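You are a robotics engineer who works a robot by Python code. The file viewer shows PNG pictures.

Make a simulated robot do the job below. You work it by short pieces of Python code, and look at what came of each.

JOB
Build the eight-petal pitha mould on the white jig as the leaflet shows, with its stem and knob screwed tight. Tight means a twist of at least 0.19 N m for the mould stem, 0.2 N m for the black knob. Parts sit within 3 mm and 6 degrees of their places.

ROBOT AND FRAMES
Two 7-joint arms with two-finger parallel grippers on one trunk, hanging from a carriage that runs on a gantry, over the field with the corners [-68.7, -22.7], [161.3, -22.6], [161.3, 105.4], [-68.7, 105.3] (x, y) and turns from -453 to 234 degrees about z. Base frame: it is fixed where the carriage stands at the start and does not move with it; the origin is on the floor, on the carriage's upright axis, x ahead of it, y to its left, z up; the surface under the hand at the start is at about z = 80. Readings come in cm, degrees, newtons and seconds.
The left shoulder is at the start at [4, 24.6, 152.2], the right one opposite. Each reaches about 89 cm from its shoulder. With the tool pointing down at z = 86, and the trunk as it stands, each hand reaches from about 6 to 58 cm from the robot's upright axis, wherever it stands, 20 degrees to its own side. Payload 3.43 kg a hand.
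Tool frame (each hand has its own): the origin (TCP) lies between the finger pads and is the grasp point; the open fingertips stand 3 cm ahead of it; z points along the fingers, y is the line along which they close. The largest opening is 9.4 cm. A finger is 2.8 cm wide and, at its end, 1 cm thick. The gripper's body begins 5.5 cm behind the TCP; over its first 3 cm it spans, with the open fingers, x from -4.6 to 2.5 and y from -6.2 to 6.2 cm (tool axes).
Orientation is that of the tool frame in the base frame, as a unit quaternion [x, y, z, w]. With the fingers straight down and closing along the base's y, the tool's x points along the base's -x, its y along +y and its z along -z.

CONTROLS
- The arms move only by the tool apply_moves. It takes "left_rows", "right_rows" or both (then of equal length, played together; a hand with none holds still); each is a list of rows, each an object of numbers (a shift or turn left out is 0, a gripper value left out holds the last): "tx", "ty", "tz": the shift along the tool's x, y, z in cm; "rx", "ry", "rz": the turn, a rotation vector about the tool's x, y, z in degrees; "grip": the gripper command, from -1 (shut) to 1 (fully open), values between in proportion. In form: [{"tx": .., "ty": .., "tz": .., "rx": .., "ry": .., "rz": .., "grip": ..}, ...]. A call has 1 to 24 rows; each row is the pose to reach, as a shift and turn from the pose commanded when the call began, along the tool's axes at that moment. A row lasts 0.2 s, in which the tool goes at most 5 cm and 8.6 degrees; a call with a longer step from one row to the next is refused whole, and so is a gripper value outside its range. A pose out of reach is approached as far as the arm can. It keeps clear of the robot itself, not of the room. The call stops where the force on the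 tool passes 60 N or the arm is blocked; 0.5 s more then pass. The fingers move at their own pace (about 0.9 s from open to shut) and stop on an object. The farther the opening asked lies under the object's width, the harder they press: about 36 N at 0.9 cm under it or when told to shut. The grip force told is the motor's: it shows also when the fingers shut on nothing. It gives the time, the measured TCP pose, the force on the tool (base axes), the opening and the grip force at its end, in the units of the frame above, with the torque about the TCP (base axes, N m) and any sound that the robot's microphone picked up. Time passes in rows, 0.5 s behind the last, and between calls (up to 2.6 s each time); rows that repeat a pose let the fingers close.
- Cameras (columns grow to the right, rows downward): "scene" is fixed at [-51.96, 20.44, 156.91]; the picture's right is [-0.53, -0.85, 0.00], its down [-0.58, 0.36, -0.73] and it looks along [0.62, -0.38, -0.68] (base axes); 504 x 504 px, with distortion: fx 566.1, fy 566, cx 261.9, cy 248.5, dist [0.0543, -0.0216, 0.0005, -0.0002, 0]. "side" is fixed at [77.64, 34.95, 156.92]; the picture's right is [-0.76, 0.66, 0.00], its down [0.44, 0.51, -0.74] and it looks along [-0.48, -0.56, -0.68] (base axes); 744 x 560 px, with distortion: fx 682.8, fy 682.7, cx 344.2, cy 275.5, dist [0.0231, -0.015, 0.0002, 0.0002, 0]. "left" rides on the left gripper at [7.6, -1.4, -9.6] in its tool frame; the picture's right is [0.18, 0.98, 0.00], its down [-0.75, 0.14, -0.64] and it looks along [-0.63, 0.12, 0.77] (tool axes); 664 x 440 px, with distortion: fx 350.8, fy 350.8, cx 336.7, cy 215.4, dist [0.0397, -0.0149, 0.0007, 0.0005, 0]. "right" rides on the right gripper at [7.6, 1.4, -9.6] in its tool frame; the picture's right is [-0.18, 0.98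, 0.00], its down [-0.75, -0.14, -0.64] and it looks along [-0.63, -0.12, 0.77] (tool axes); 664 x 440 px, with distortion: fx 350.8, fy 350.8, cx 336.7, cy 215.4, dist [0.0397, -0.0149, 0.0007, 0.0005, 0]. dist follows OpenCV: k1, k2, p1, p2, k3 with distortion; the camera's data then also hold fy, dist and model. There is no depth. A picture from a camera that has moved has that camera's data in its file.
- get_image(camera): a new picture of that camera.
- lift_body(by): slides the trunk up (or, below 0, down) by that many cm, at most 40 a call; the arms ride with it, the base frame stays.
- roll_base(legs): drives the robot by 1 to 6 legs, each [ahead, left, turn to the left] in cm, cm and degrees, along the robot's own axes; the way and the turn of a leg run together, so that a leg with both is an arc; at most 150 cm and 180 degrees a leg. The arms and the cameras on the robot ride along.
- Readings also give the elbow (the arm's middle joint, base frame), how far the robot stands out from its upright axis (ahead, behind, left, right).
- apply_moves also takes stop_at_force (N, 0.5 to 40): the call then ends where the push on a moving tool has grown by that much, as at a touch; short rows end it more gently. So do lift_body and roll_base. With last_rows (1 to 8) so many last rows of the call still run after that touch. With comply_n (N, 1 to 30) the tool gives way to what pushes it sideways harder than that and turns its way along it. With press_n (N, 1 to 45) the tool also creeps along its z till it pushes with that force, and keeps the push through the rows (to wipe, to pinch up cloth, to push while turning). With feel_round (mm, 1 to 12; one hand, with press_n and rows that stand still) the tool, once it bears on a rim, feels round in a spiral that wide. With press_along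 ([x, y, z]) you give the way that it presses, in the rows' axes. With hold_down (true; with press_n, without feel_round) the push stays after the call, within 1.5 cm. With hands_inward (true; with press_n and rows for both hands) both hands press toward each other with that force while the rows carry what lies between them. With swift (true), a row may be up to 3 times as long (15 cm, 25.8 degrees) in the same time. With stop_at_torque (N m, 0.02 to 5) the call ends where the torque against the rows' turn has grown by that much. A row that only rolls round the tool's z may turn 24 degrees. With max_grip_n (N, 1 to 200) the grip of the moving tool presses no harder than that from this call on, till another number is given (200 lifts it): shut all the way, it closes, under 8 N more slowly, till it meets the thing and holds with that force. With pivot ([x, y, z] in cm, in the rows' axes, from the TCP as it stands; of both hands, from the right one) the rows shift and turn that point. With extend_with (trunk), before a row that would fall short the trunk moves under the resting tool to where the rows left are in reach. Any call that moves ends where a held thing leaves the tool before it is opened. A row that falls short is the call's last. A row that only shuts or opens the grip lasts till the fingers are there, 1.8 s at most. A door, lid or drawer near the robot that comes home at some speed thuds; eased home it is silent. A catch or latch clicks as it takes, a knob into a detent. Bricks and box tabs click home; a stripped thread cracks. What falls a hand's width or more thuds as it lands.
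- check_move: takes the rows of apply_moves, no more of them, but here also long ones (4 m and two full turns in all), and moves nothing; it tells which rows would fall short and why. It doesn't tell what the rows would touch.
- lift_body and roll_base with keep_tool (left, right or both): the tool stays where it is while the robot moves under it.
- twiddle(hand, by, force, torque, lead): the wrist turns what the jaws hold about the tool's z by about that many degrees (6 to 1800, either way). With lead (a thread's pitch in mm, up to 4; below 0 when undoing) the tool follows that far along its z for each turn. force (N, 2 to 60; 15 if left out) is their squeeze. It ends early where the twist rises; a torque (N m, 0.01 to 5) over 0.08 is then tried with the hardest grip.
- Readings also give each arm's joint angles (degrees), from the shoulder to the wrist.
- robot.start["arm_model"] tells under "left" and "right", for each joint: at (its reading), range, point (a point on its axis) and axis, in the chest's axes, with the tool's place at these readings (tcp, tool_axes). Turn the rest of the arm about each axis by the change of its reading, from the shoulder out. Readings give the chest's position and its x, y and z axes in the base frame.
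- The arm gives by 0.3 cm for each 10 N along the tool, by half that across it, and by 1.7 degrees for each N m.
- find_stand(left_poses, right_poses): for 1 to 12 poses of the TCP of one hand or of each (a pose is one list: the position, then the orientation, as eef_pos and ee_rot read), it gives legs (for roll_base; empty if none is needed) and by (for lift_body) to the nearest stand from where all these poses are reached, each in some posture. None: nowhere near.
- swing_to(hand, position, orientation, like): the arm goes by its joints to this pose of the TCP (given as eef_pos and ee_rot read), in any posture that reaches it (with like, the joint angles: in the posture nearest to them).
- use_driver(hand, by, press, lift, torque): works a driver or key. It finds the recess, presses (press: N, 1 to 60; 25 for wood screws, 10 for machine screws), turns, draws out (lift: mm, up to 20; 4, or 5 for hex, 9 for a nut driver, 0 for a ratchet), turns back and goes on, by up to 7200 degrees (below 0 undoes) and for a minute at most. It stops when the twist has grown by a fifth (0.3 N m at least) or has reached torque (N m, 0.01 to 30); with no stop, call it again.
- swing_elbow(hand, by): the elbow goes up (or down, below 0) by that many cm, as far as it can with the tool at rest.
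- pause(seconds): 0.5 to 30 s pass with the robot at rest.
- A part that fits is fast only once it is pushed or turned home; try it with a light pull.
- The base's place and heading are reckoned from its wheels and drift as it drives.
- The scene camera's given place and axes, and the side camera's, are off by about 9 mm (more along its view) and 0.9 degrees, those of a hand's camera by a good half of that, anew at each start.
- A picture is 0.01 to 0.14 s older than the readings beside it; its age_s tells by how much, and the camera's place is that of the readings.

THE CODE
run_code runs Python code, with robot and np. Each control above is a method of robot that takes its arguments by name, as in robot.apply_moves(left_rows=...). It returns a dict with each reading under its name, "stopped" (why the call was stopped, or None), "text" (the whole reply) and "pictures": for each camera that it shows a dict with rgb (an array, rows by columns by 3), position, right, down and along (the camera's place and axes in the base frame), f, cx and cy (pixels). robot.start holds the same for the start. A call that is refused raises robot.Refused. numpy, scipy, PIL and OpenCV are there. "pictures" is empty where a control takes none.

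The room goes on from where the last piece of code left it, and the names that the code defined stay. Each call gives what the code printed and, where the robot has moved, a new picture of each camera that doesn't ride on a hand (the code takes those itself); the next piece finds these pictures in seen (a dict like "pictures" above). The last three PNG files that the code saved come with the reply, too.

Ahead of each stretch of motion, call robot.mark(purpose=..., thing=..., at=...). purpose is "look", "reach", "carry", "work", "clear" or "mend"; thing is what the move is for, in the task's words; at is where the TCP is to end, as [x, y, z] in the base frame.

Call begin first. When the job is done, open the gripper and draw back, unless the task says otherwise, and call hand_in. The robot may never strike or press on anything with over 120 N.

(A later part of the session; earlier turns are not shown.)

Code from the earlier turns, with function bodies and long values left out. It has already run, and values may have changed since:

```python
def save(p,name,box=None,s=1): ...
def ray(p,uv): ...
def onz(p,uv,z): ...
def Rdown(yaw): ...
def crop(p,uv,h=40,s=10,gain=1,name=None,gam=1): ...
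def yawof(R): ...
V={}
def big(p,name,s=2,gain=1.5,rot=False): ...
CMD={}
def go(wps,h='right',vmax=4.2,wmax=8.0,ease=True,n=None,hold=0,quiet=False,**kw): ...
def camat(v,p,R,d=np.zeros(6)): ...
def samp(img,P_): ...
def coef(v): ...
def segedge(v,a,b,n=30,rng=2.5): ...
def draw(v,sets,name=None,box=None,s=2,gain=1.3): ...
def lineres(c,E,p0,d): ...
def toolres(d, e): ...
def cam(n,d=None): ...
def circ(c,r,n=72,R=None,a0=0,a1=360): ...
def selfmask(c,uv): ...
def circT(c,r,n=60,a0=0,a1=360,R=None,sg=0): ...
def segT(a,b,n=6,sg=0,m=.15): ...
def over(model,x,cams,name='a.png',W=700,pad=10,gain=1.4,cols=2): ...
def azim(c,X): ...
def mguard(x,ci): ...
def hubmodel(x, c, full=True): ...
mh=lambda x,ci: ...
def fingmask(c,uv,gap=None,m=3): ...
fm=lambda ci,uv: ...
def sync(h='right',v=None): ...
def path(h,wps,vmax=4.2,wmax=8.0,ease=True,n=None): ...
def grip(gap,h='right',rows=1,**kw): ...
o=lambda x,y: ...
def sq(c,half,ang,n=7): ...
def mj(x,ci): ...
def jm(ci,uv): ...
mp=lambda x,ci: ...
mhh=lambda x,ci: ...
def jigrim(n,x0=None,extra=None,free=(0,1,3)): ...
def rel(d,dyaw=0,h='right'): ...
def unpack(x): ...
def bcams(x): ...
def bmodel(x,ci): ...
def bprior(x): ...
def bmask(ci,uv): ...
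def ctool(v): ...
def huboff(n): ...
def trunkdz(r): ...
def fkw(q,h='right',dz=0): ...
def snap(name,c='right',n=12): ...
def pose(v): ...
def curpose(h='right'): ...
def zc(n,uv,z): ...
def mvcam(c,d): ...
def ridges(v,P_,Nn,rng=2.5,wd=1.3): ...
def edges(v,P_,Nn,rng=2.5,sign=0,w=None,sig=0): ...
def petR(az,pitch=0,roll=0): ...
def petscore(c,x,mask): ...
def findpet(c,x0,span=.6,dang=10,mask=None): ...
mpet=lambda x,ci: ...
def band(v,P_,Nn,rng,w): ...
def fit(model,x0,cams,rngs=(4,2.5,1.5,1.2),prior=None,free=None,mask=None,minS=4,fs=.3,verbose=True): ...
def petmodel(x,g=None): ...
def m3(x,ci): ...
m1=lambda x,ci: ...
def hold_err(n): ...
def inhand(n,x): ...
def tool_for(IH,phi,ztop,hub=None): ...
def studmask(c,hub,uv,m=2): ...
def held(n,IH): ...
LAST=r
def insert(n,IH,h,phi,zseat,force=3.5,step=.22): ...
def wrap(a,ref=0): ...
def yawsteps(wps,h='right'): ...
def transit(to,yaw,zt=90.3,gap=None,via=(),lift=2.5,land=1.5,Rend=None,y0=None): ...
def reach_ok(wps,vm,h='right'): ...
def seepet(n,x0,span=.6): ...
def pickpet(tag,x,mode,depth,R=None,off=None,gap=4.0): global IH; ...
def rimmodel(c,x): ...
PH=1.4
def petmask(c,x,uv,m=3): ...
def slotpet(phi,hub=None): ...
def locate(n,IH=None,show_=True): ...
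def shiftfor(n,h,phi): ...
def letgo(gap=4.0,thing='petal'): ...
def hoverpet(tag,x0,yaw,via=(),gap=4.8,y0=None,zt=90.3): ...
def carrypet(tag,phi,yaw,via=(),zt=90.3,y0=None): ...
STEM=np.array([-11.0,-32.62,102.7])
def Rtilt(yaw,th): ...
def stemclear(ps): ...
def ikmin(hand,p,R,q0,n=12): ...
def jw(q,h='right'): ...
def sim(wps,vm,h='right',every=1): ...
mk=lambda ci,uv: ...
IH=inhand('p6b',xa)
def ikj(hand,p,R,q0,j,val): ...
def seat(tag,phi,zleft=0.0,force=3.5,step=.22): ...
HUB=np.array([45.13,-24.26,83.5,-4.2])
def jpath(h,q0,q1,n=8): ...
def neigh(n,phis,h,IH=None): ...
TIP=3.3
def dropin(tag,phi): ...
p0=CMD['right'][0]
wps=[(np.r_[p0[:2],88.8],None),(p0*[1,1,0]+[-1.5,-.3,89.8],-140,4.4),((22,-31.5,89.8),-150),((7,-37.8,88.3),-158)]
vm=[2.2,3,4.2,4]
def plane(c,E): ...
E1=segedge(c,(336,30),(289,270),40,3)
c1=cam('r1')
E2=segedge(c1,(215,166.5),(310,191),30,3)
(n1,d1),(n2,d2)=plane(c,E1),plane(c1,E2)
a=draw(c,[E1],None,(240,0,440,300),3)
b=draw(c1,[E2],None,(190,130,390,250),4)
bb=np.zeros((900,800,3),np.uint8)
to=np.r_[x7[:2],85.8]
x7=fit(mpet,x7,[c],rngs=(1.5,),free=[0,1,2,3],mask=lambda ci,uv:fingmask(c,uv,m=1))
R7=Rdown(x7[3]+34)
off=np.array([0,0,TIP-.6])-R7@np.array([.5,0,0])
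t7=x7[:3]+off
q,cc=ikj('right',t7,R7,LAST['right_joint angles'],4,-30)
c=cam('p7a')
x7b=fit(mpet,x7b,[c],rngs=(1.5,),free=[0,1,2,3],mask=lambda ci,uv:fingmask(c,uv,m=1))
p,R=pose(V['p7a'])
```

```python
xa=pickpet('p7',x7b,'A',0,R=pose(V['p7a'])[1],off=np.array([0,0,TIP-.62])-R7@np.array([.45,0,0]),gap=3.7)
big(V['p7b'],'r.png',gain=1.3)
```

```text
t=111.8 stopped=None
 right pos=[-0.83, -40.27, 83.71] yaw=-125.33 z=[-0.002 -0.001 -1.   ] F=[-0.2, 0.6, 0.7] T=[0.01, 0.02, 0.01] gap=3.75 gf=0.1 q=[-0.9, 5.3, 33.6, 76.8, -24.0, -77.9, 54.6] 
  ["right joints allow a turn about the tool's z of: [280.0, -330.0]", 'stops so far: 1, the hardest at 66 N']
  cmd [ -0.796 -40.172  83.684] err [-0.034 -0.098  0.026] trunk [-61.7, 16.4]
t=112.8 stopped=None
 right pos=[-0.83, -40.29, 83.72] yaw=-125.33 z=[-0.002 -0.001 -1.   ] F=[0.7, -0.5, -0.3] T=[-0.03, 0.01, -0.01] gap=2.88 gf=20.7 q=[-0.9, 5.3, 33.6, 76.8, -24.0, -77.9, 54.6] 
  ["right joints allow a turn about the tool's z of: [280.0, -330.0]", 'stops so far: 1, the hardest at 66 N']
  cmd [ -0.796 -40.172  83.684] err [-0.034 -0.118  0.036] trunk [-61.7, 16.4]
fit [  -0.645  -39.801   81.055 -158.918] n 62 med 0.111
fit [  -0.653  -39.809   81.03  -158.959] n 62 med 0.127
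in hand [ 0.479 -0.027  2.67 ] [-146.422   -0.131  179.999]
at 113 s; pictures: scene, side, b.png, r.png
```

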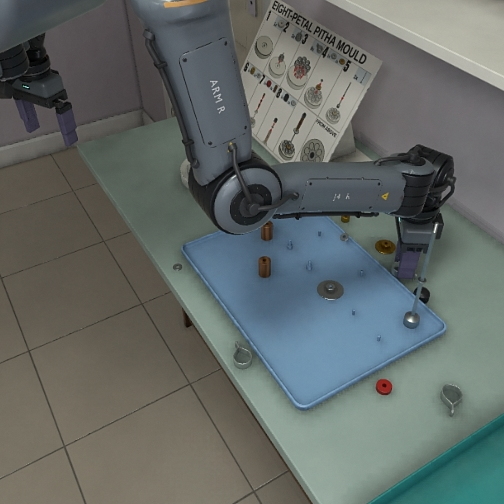

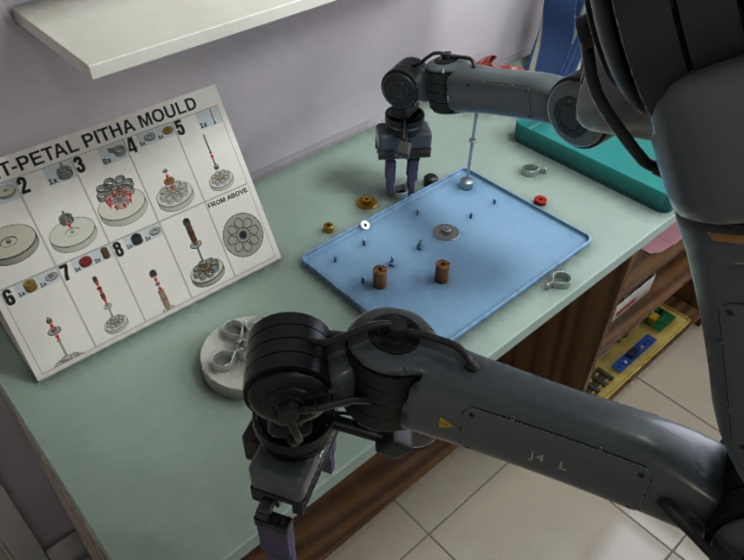

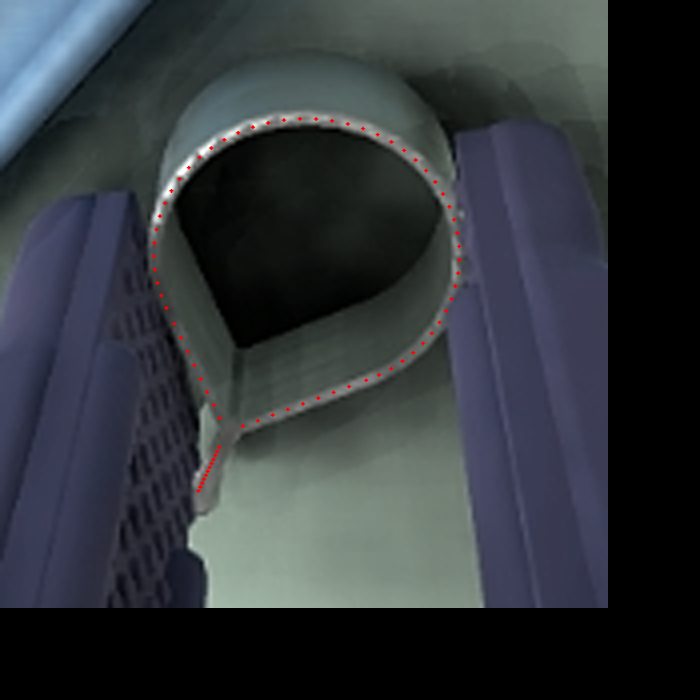

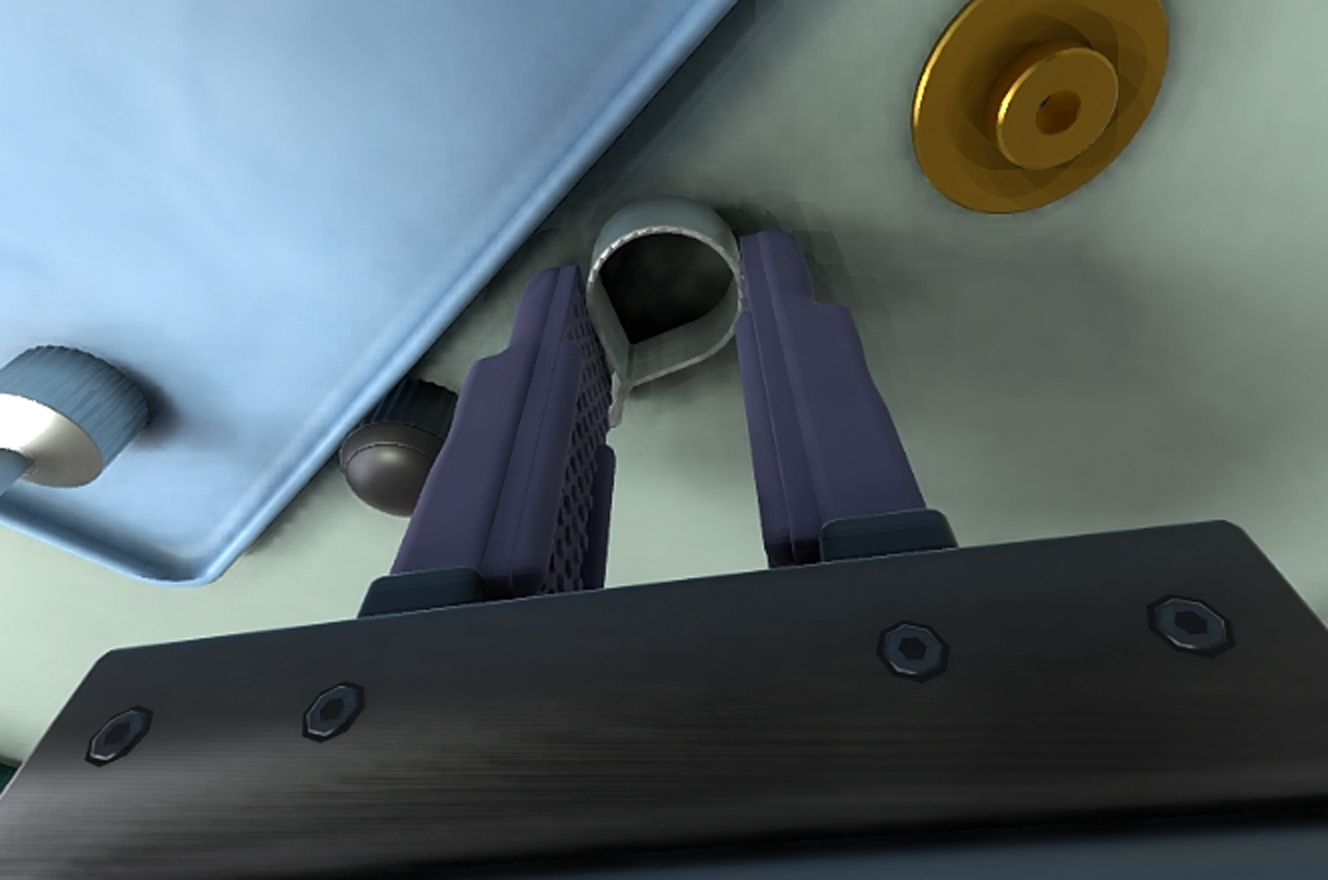

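```python
def carry2(tag,phi,pre,vm0):
    t,R=tool_for(IH,phi,HUB[2]+PH+.5);last=np.array(pre[-1][0],float);u=np.r_[t[:2]-last[:2],0];u/=np.linalg.norm(u)
    yw=wrap(yawof(R),pre[-1][1]);top=np.r_[t[:2],90.8]
    wps=pre+[(top-2.5*u,yw-(yw-pre[-1][1])*.05),(top-1.0*u-[0,0,.35],R),(top-[0,0,1.4],None),(t,None)];vm=vm0+[4.2,3,2.2,1.5]
    if not reach_ok(wps,vm): return None
    robot.mark(purpose='carry',thing='petal',at=[float(a) for a in t-[0,0,1.3]]);go(wps,vmax=vm)
    if LAST['stopped']: return None
    snap(tag+'c');j,h,xp=locate(tag+'c',IH);big(V[tag+'c'],'r.png',gain=1.2);shiftfor(tag+'c',h,phi)
    nb=neigh(tag+'c',[phi-45,phi+45],h,IH);print([np.linalg.norm(x[:2]-slotpet(phi,h)[:2]).round(2) for x in nb])
    return j,h,xp
p0=CMD['right'][0]
res=carry2('p7',40.8,[(p0+[.1,0,2.0],None),(p0+[2.5,1,3.8],-125.3),((12,-34,90),-122)],[1.6,2.6,4])
```

```text
18 every row is in reach
t=117.3 stopped=None
 right pos=[48.13, -21.83, 88.04] yaw=-105.69 z=[-0.002 -0.001 -1.   ] F=[0.6, 0.6, -0.8] T=[0.02, 0.0, -0.01] gap=2.87 gf=20.4 q=[19.8, -9.6, -35.9, 59.1, -22.9, -79.9, 104.3] 
  ["right joints allow a turn about the tool's z of: [0.0, -360.0]", 'stops so far: 1, the hardest at 66 N']
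  cmd [ 48.286 -21.916  88.071] err [-0.156  0.086 -0.031] trunk [-61.7, 16.4]
fit [ 44.966 -24.311  82.056   2.3  ] n 136 med 0.147
fit [ 44.997 -24.291  83.476  -4.286   1.982   1.434   0.172] n 34 med 0.203
hub-jig [0.031 0.02 ]
shift [-0.021 -0.25  -0.485] rot [0.021 0.004 0.018]
slot -4.200000000000003 ring az -3.8 r 4.25 own az -3.7 n 25 0.1
slot 85.8 ring az 85.9 r 4.29 own az 91.8 n 45 0.16
[np.float64(3.24), np.float64(3.29)]
at 117 s; pictures: scene, side, a.png, r.png
```

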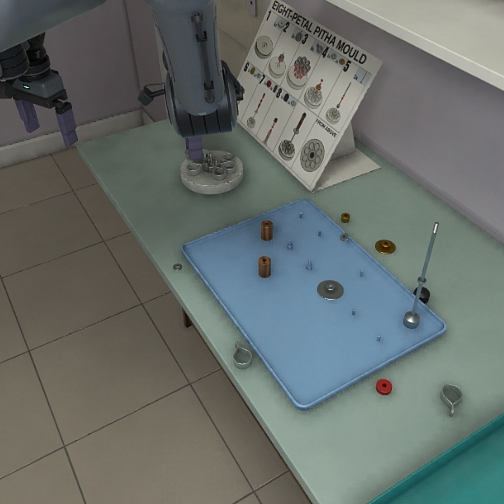

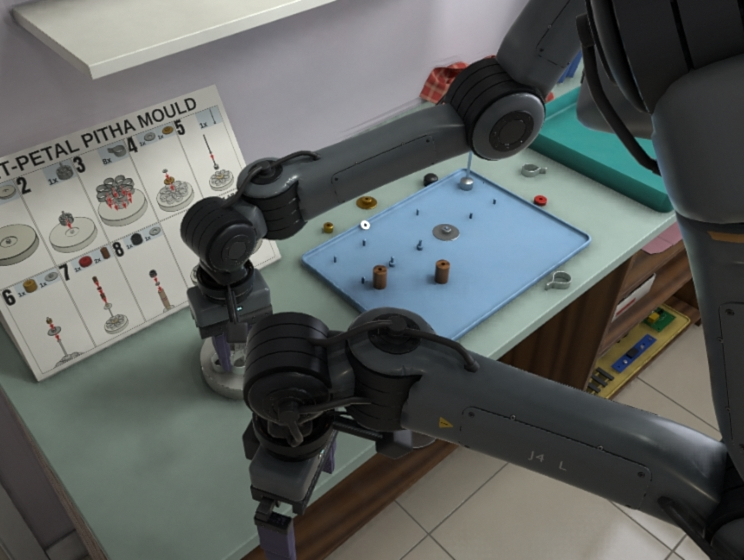

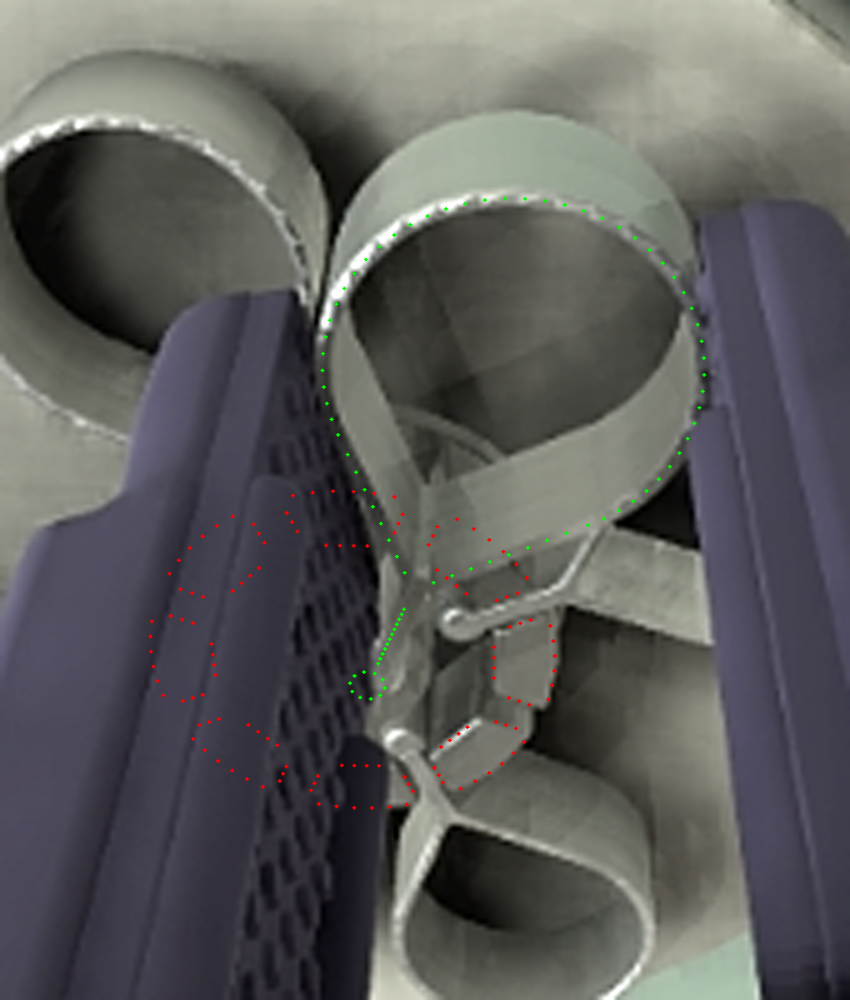

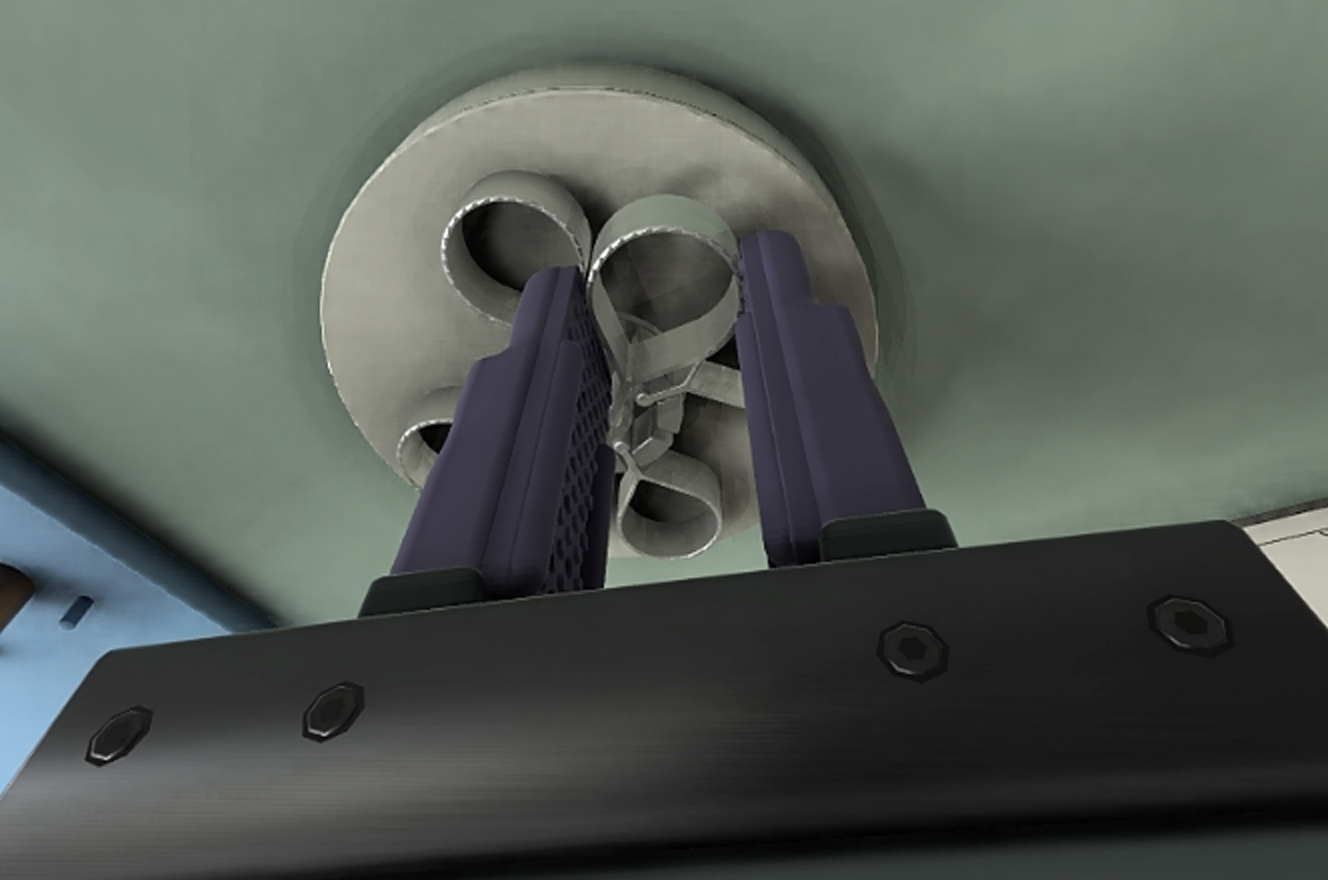

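```python
up=seat('p7',40.8,zleft=.68,force=3)
a=np.hstack([crop(V['p7b'],(318,180),45,6,1.6),crop(V['p7f'],(318,180),45,6,1.6)]);save(a,'b.png')
```

```text
fit [ 44.966 -24.311  82.056   2.3  ] n 136 med 0.147
fit [ 44.997 -24.291  83.476  -4.286   1.982   1.434   0.172] n 34 med 0.203
hub-jig [0.031 0.02 ]
shift [-0.021 -0.25  -0.485] rot [0.021 0.004 0.018]
fit [ 44.975 -24.331  82.103   2.3  ] n 132 med 0.123
fit [ 44.996 -24.322  83.523  -4.395   1.982   1.434   0.172] n 38 med 0.254
hub-jig [0.021 0.009]
shift [-0.047 -0.019 -0.213] rot [-0.023 -0.057 -0.02 ]
t=119.2 stopped=None
 right pos=[48.2, -22.06, 87.0] yaw=-105.69 z=[-0.002 -0.001 -1.   ] F=[-0.2, -0.3, 0.0] T=[-0.03, -0.02, 0.0] gap=2.87 gf=20.2 q=[20.8, -9.7, -36.5, 56.0, -21.9, -77.5, 103.7] 
  ["right joints allow a turn about the tool's z of: [0.0, -360.0]", 'stops so far: 1, the hardest at 66 N']
  cmd [ 48.24  -22.127  86.822] err [-0.04   0.067  0.178] trunk [-61.7, 16.4]
fit [ 45.038 -24.351  82.126   2.3  ] n 131 med 0.116
fit [ 45.083 -24.322  83.546  -4.218   1.982   1.434   0.172] n 34 med 0.176
hub-jig [0.045 0.029]
petal top over hub top 0.7086461618815321
at 119 s; pictures: scene, side, a.png, b.png
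```

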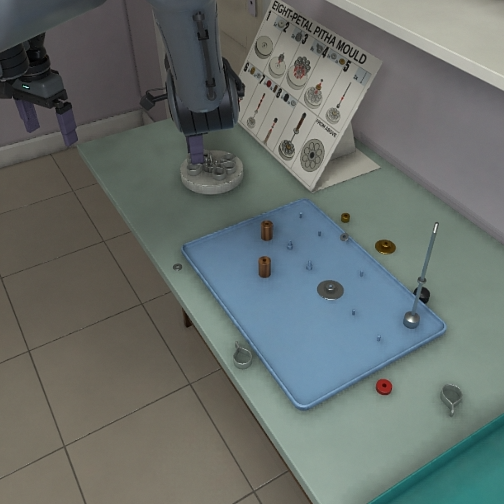

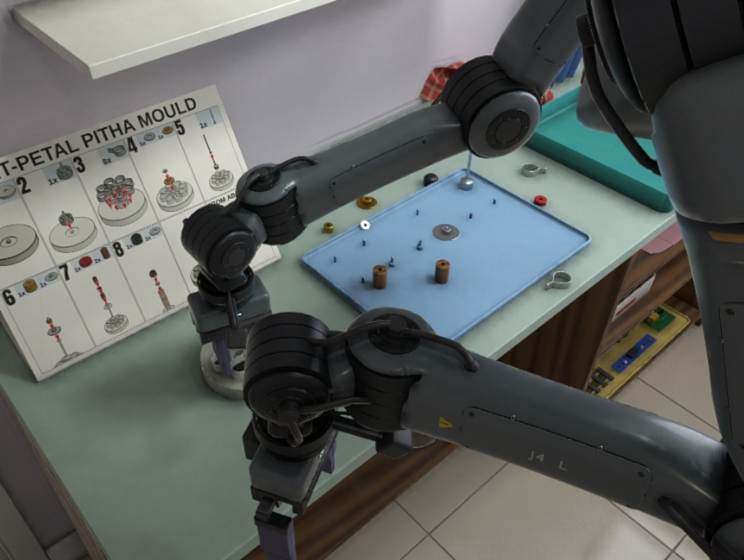

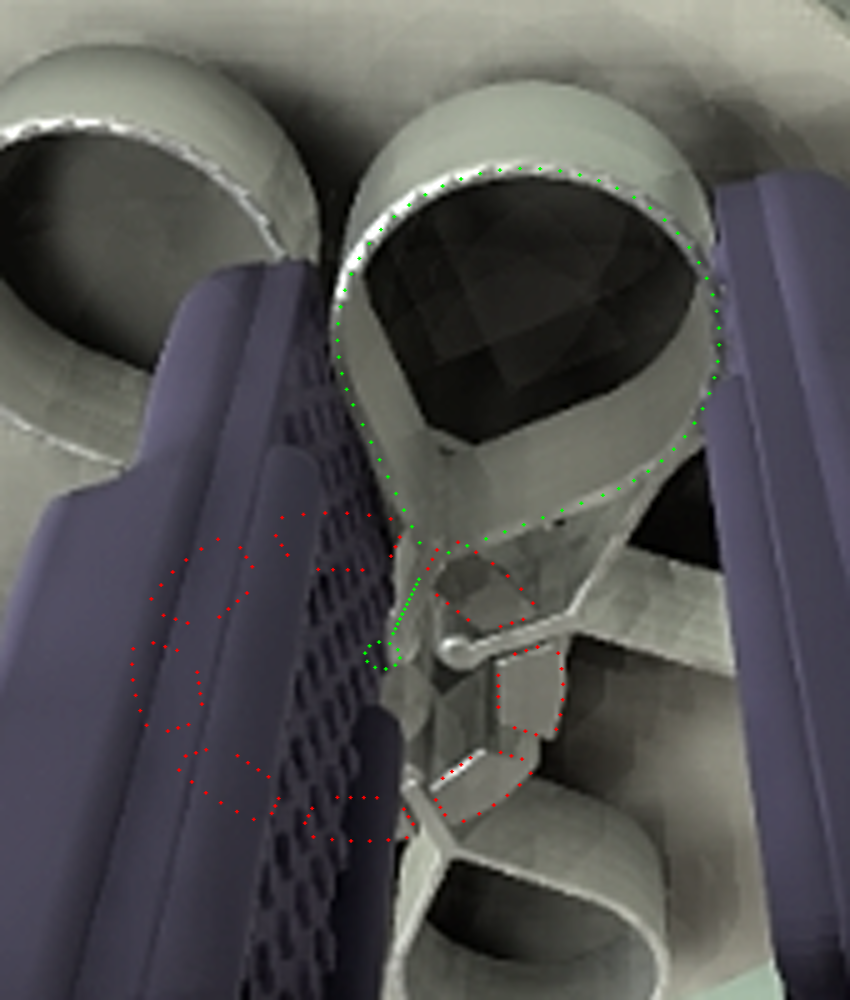

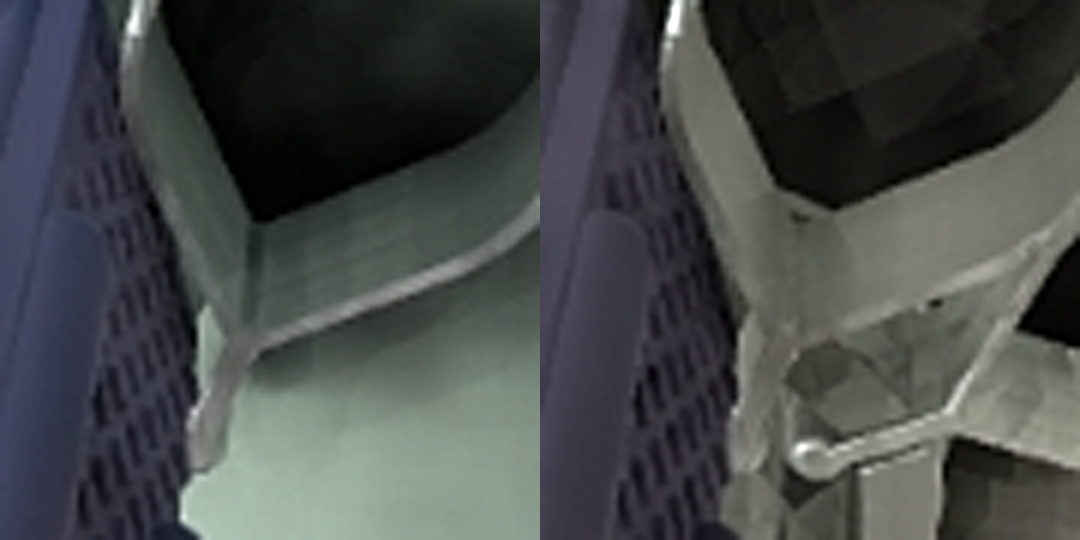

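```python
dropin('p7',40.8)
c=cam('r2');x8=findpet(c,[-24.54,-28.3,81.05,137]);x8=fit(mpet,x8,[c],rngs=(3,2,1.5),free=[0,1,3])
p0=CMD['right'][0];to=np.r_[x8[:2],85.8]
W8={}
for nm,(ys,vy) in {'B':((-100,-70,-50,x8[3]-180),-20.5),'A':((-110,-170,-200,x8[3]-360),-16)}.items():
    wps=[(np.r_[p0[:2],89.3],None),(p0*[1,1,0]+[-1.5,0,90.4],-105,4.4),((38,-22,90.4),ys[0]),((2,vy+.5,90),ys[1]),((-13,vy,89.5),ys[2]),((-21,vy-3.5,88.8),ys[3]),(to+[.5,.9,1.4],None),(to,None)];vm=[2.2,3,4.2,4.2,4,3.5,2.5,1.5]
    reach_ok(wps,vm);print(nm,stemclear(path('right',wps,vm)));sim(wps,vm,every=3);W8[nm]=(wps,vm)
```

```text
fit [ 45.035 -24.35   82.138   2.3  ] n 141 med 0.114
fit [ 45.081 -24.325  83.558  -4.324   1.982   1.434   0.172] n 43 med 0.243
hub-jig [0.046 0.026]
fit [ 48.328 -21.497  83.558 221.458] n 74 med 0.183
fit [ 48.321 -21.511  83.527 221.465] n 74 med 0.151
top over hub -0.03028227543246942 r 4.291675617008447 az 41.46452700688165
fit [-25.014 -28.537  81.05  139.363] n 57 med 0.096
24 every row is in reach
B 5.062700949382357
[ 48.2 -22.   87.6] [ 20. -10. -36.  58. -22. -79. 104.] elbow [ 16. -10. 116.] j5 [ 41. -22. 108.]
[ 40.6 -22.   90.4] [  8.  -3. -28.  80. -32. -88. 100.] elbow [  9.  -6. 113.] j5 [ 33. -22. 110.]
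[ 28.3 -21.5  90.3] [ -8.   2. -13.  98. -44. -90.  89.] elbow [  1.  -0. 112.] j5 [ 21. -21. 109.]
[ 16.1 -20.8  90.2] [-22.   1.   6. 109. -57. -86.  73.] elbow [ -3.   6. 114.] j5 [  8. -20. 110.]
[  3.8 -20.1  90. ] [-27.  -4.  30. 113. -73. -79.  56.] elbow [ -3.  10. 115.] j5 [ -4. -18. 110.]
[ -7.9 -20.3  89.7] [-31.   5.  42. 108. -81. -66.  40.] elbow [ -9.   9. 117.] j5 [-15. -18. 112.]
[-18.3 -22.8  89. ] [-34.  17.  48.  95. -77. -54.  20.] elbow [-16.   6. 119.] j5 [-24. -20. 113.]
[-24.4 -27.5  87.2] [-29.  26.  47.  78. -71. -49.   7.] elbow [-18.   1. 120.] j5 [-29. -24. 111.]
26 every row is in reach
A 4.009499606088863
[ 48.2 -22.   87.6] [ 20. -10. -36.  58. -22. -79. 104.] elbow [ 16. -10. 116.] j5 [ 41. -22. 108.]
[ 40.7 -22.   90.4] [  8.  -3. -28.  80. -28. -89. 104.] elbow [  9.  -6. 113.] j5 [ 33. -21. 110.]
[ 28.8 -20.3  90.3] [-10.   4. -19. 101. -26. -90. 110.] elbow [ -0.   0. 113.] j5 [ 21. -18. 109.]
[ 16.8 -18.2  90.2] [-28.   5.  -5. 114. -22. -85. 114.] elbow [ -6.   9. 115.] j5 [ 10. -14. 110.]
[  4.9 -16.   90. ] [-40. -10.  19. 120. -25. -78. 108.] elbow [ -3.  17. 119.] j5 [  1. -10. 111.]
[ -6.8 -15.8  89.7] [-21. -29.  62. 117. -36. -80.  98.] elbow [ 10.  14. 117.] j5 [ -7.  -8. 110.]
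[-17.1 -17.8  89.1] [ -4. -21.  86. 107. -34. -86.  97.] elbow [ 10.   5. 114.] j5 [-14. -11. 109.]
[-22.6 -23.2  88.1] [ -3.  -8.  83.  95. -27. -86. 104.] elbow [  4.   0. 112.] j5 [-19. -16. 108.]
[-24.9 -28.3  86.2] [ -3.   1.  77.  83. -23. -83. 106.] elbow [ -1.  -3. 113.] j5 [-22. -21. 106.]
at 121 s; pictures: scene, side, a.png
```

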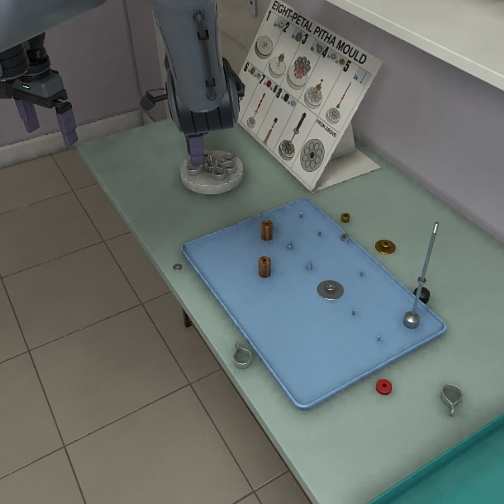

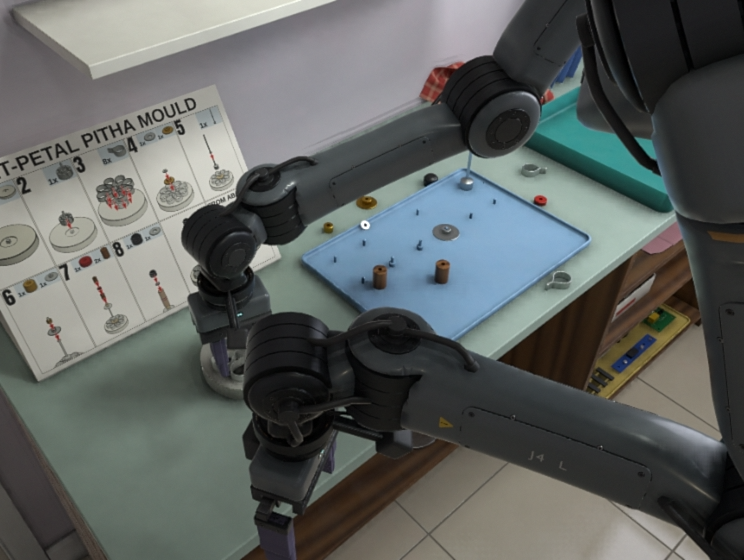

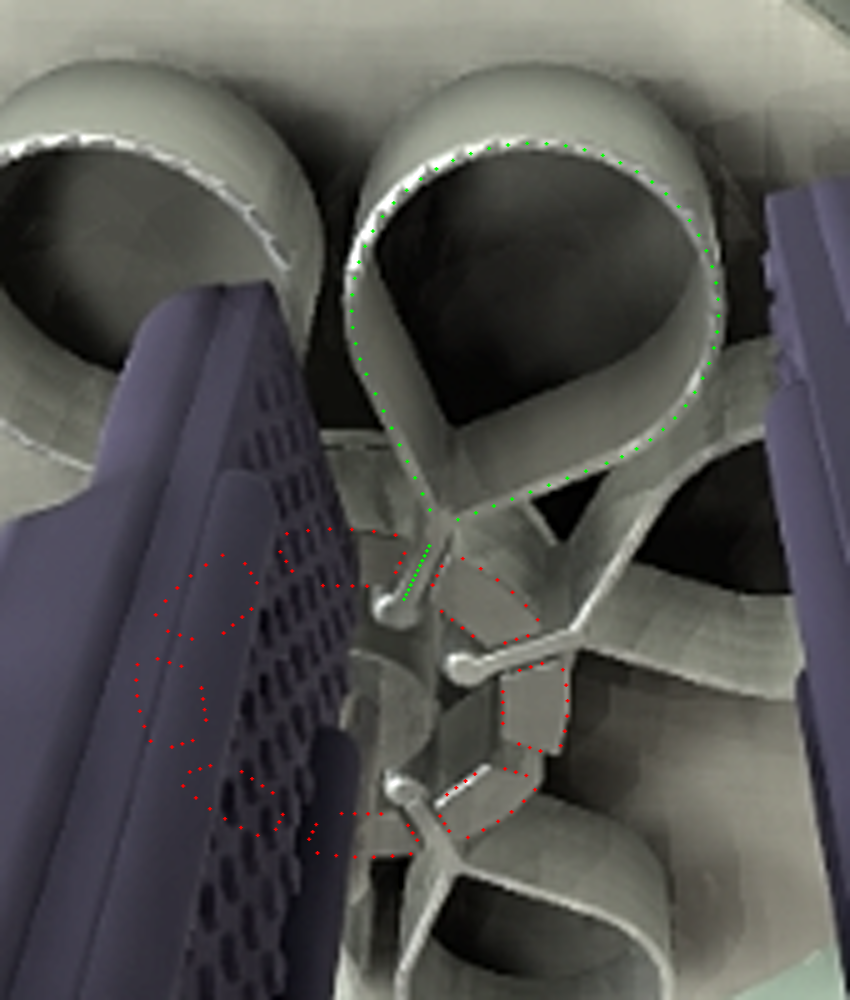

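```python
wps=[(np.r_[p0[:2],89.3],None),(p0*[1,1,0]+[-1.5,0,90.4],-105,4.4),((38,-22,90.8),-100),((2,-20,92),-70),((-13,-20.5,91.8),-50),((-21.5,-24,89.8),x8[3]-180),(to+[.5,.9,1.6],None),(to,None)];vm=[2.2,3,4.4,4.4,4.2,3.8,2.8,1.6]
if reach_ok(wps,vm):
    robot.mark(purpose='reach',thing='petal',at=[float(a) for a in to]);go(wps,vmax=vm);print(jw(LAST['right_joint angles'])[3:5])
    x8,nn,md=seepet('p8a',x8);c=cam('p8a');x8=fit(mpet,x8,[c],rngs=(1.5,),free=[0,1,2,3],mask=lambda ci,uv:fingmask(c,uv,m=1))
```

```text
23 every row is in reach
t=126.5 stopped=None
 right pos=[-25.08, -28.77, 85.54] yaw=-40.75 z=[ 0.007  0.002 -1.   ] F=[-0.4, 0.0, 0.2] T=[-0.02, -0.02, -0.01] gap=4.39 gf=0.0 q=[-0.8, 82.5, -70.0, 81.1, -19.0, 1.2, 67.1] 
  ["right joints allow a turn about the tool's z of: [110.0, -240.0]", 'stops so far: 1, the hardest at 66 N']
  cmd [-25.014 -28.537  85.8  ] err [-0.066 -0.233 -0.26 ] trunk [-61.7, 16.4]
[[-25.911 -18.866 139.058]
 [-24.988 -28.704 112.345]]
fit [-24.796 -28.363  81.05  136.712] n 74 med 0.194
fit [-24.771 -28.394  80.967 136.652] n 74 med 0.093
at 126 s; pictures: scene, side, b.png, r.png
```

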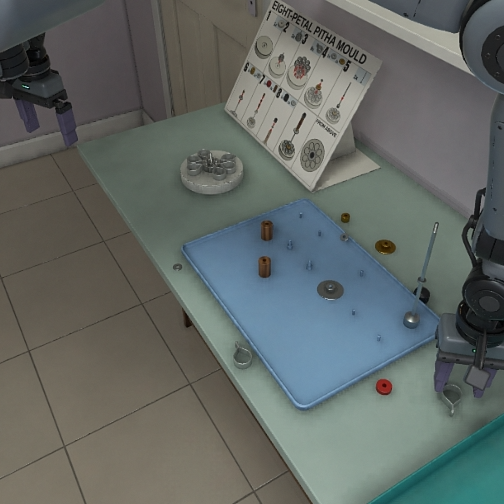

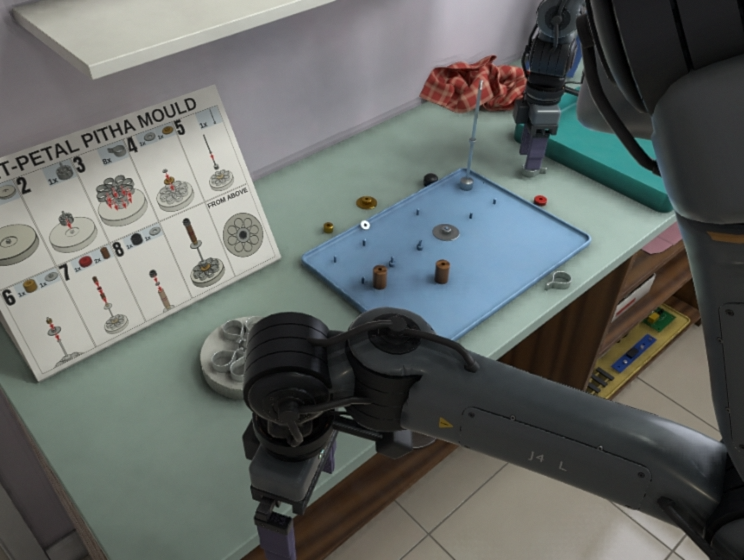

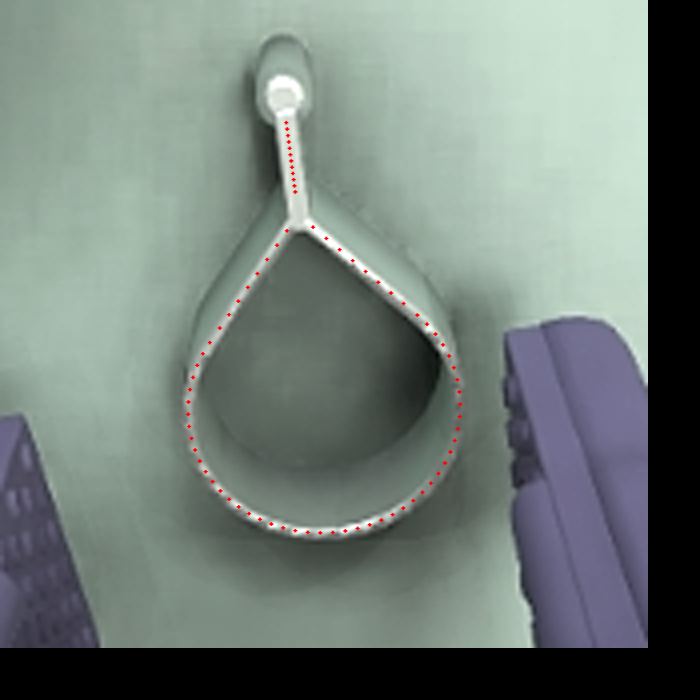

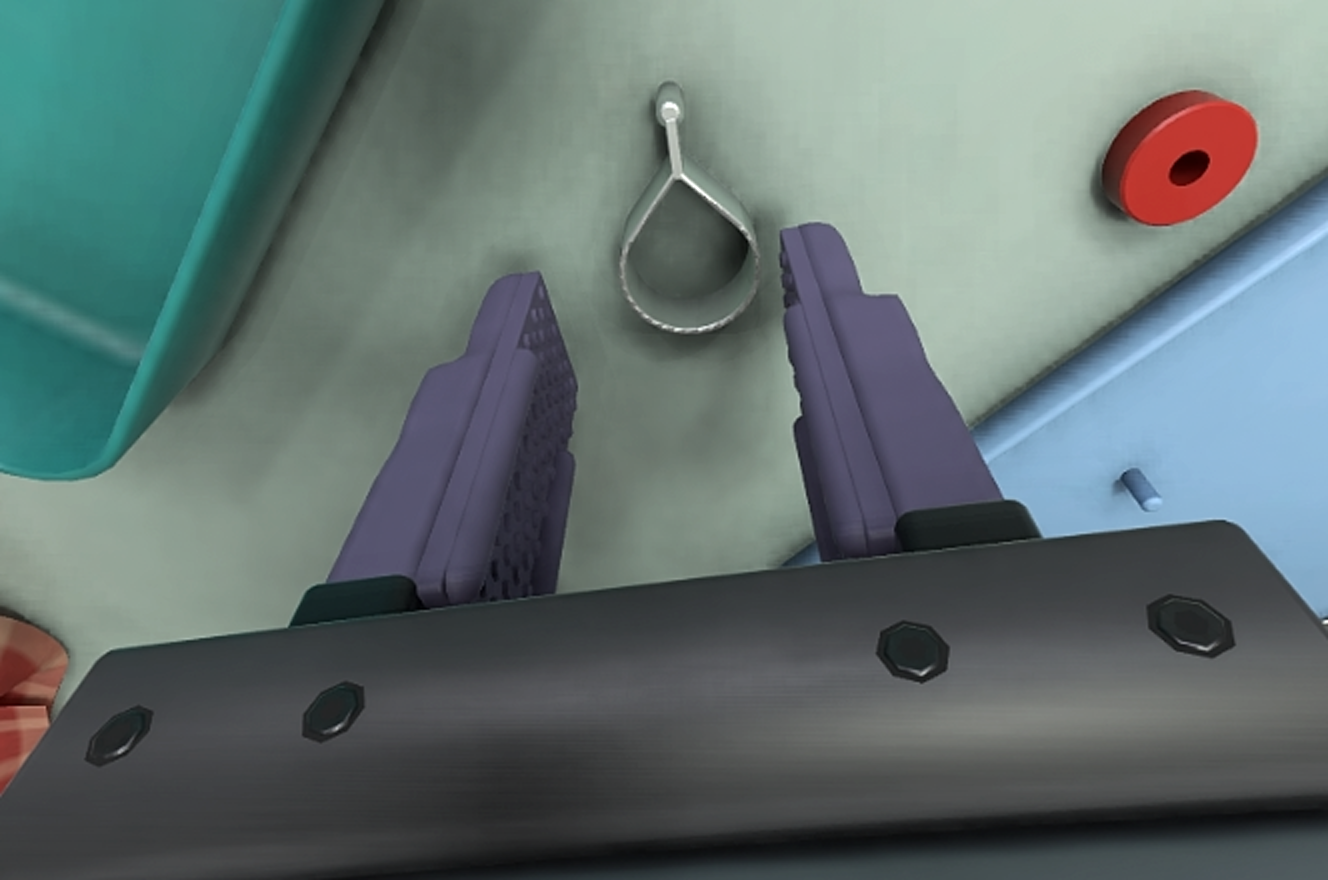

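```python
x8[2]=81.0
xa=pickpet('p8',x8,'B',.3)
if xa is not None:
    p0,R0_=CMD['right'];y8=yawof(R0_)
    res=carry2('p8',-49.2,[(p0+[0,.1,2.0],None),(p0+[1.5,2.5,5.2],y8),((-13,-20.5,91.8),-48),((2,-20,92),-52),((30,-24.5,91),-52)],[1.6,2.8,4,4.3,4.4])
    print(LAST['right_elbow'])
```

```text
t=127.8 stopped=None
 right pos=[-24.66, -28.51, 83.8] yaw=-42.96 z=[-0.003 -0.001 -1.   ] F=[0.7, -0.1, 0.6] T=[-0.01, 0.0, 0.02] gap=4.01 gf=0.0 q=[-0.7, 79.4, -69.8, 78.2, -19.1, 0.4, 68.4] 
  ["right joints allow a turn about the tool's z of: [110.0, -240.0]", 'stops so far: 1, the hardest at 66 N']
  cmd [-24.771 -28.394  83.7  ] err [ 0.111 -0.116  0.1  ] trunk [-61.7, 16.4]
t=128.9 stopped=None
 right pos=[-24.63, -28.46, 83.8] yaw=-42.96 z=[-0.003 -0.001 -1.   ] F=[0.7, 0.3, 0.7] T=[0.0, -0.01, -0.01] gap=2.92 gf=20.9 q=[-0.8, 79.4, -69.8, 78.3, -19.1, 0.3, 68.4] 
  ["right joints allow a turn about the tool's z of: [110.0, -240.0]", 'stops so far: 1, the hardest at 66 N']
  cmd [-24.771 -28.394  83.7  ] err [ 0.141 -0.066  0.1  ] trunk [-61.7, 16.4]
fit [-24.822 -28.389  80.989 136.817] n 65 med 0.107
fit [-24.823 -28.386  80.994 136.832] n 65 med 0.129
in hand [ 0.126 -0.049  2.734] [  0.216  -0.117 179.89 ]
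23 every row is in reach
t=134.0 stopped=None
 right pos=[48.05, -27.89, 87.98] yaw=-48.93 z=[-0.003 -0.003 -1.   ] F=[0.2, 0.3, 0.0] T=[-0.01, -0.02, 0.01] gap=2.93 gf=21.0 q=[52.1, -8.9, -77.7, 29.8, -62.2, -32.2, 104.8] 
  ["right joints allow a turn about the tool's z of: [140.0, -330.0]", 'stops so far: 1, the hardest at 66 N']
  cmd [ 48.067 -27.578  88.134] err [-0.017 -0.312 -0.154] trunk [-61.7, 16.4]
fit [ 45.145 -24.363  82.032   2.3  ] n 73 med 0.163
fit [ 45.157 -24.368  83.452  -4.249   1.982   1.434   0.172] n 59 med 0.276
hub-jig [ 0.012 -0.005]
shift [ 0.059  0.167 -0.469] rot [ 0.191 -0.072 -0.078]
slot -94.2 ring az -93.0 r 4.33 own az -93.0 n 61 0.17
slot -4.200000000000003 ring az -3.5 r 4.32 own az -3.9 n 66 0.22
[np.float64(3.22), np.float64(3.35)]
[22.7, -20.67, 126.46]
at 134 s; pictures: scene, side, b.png, a.png, r.png
```

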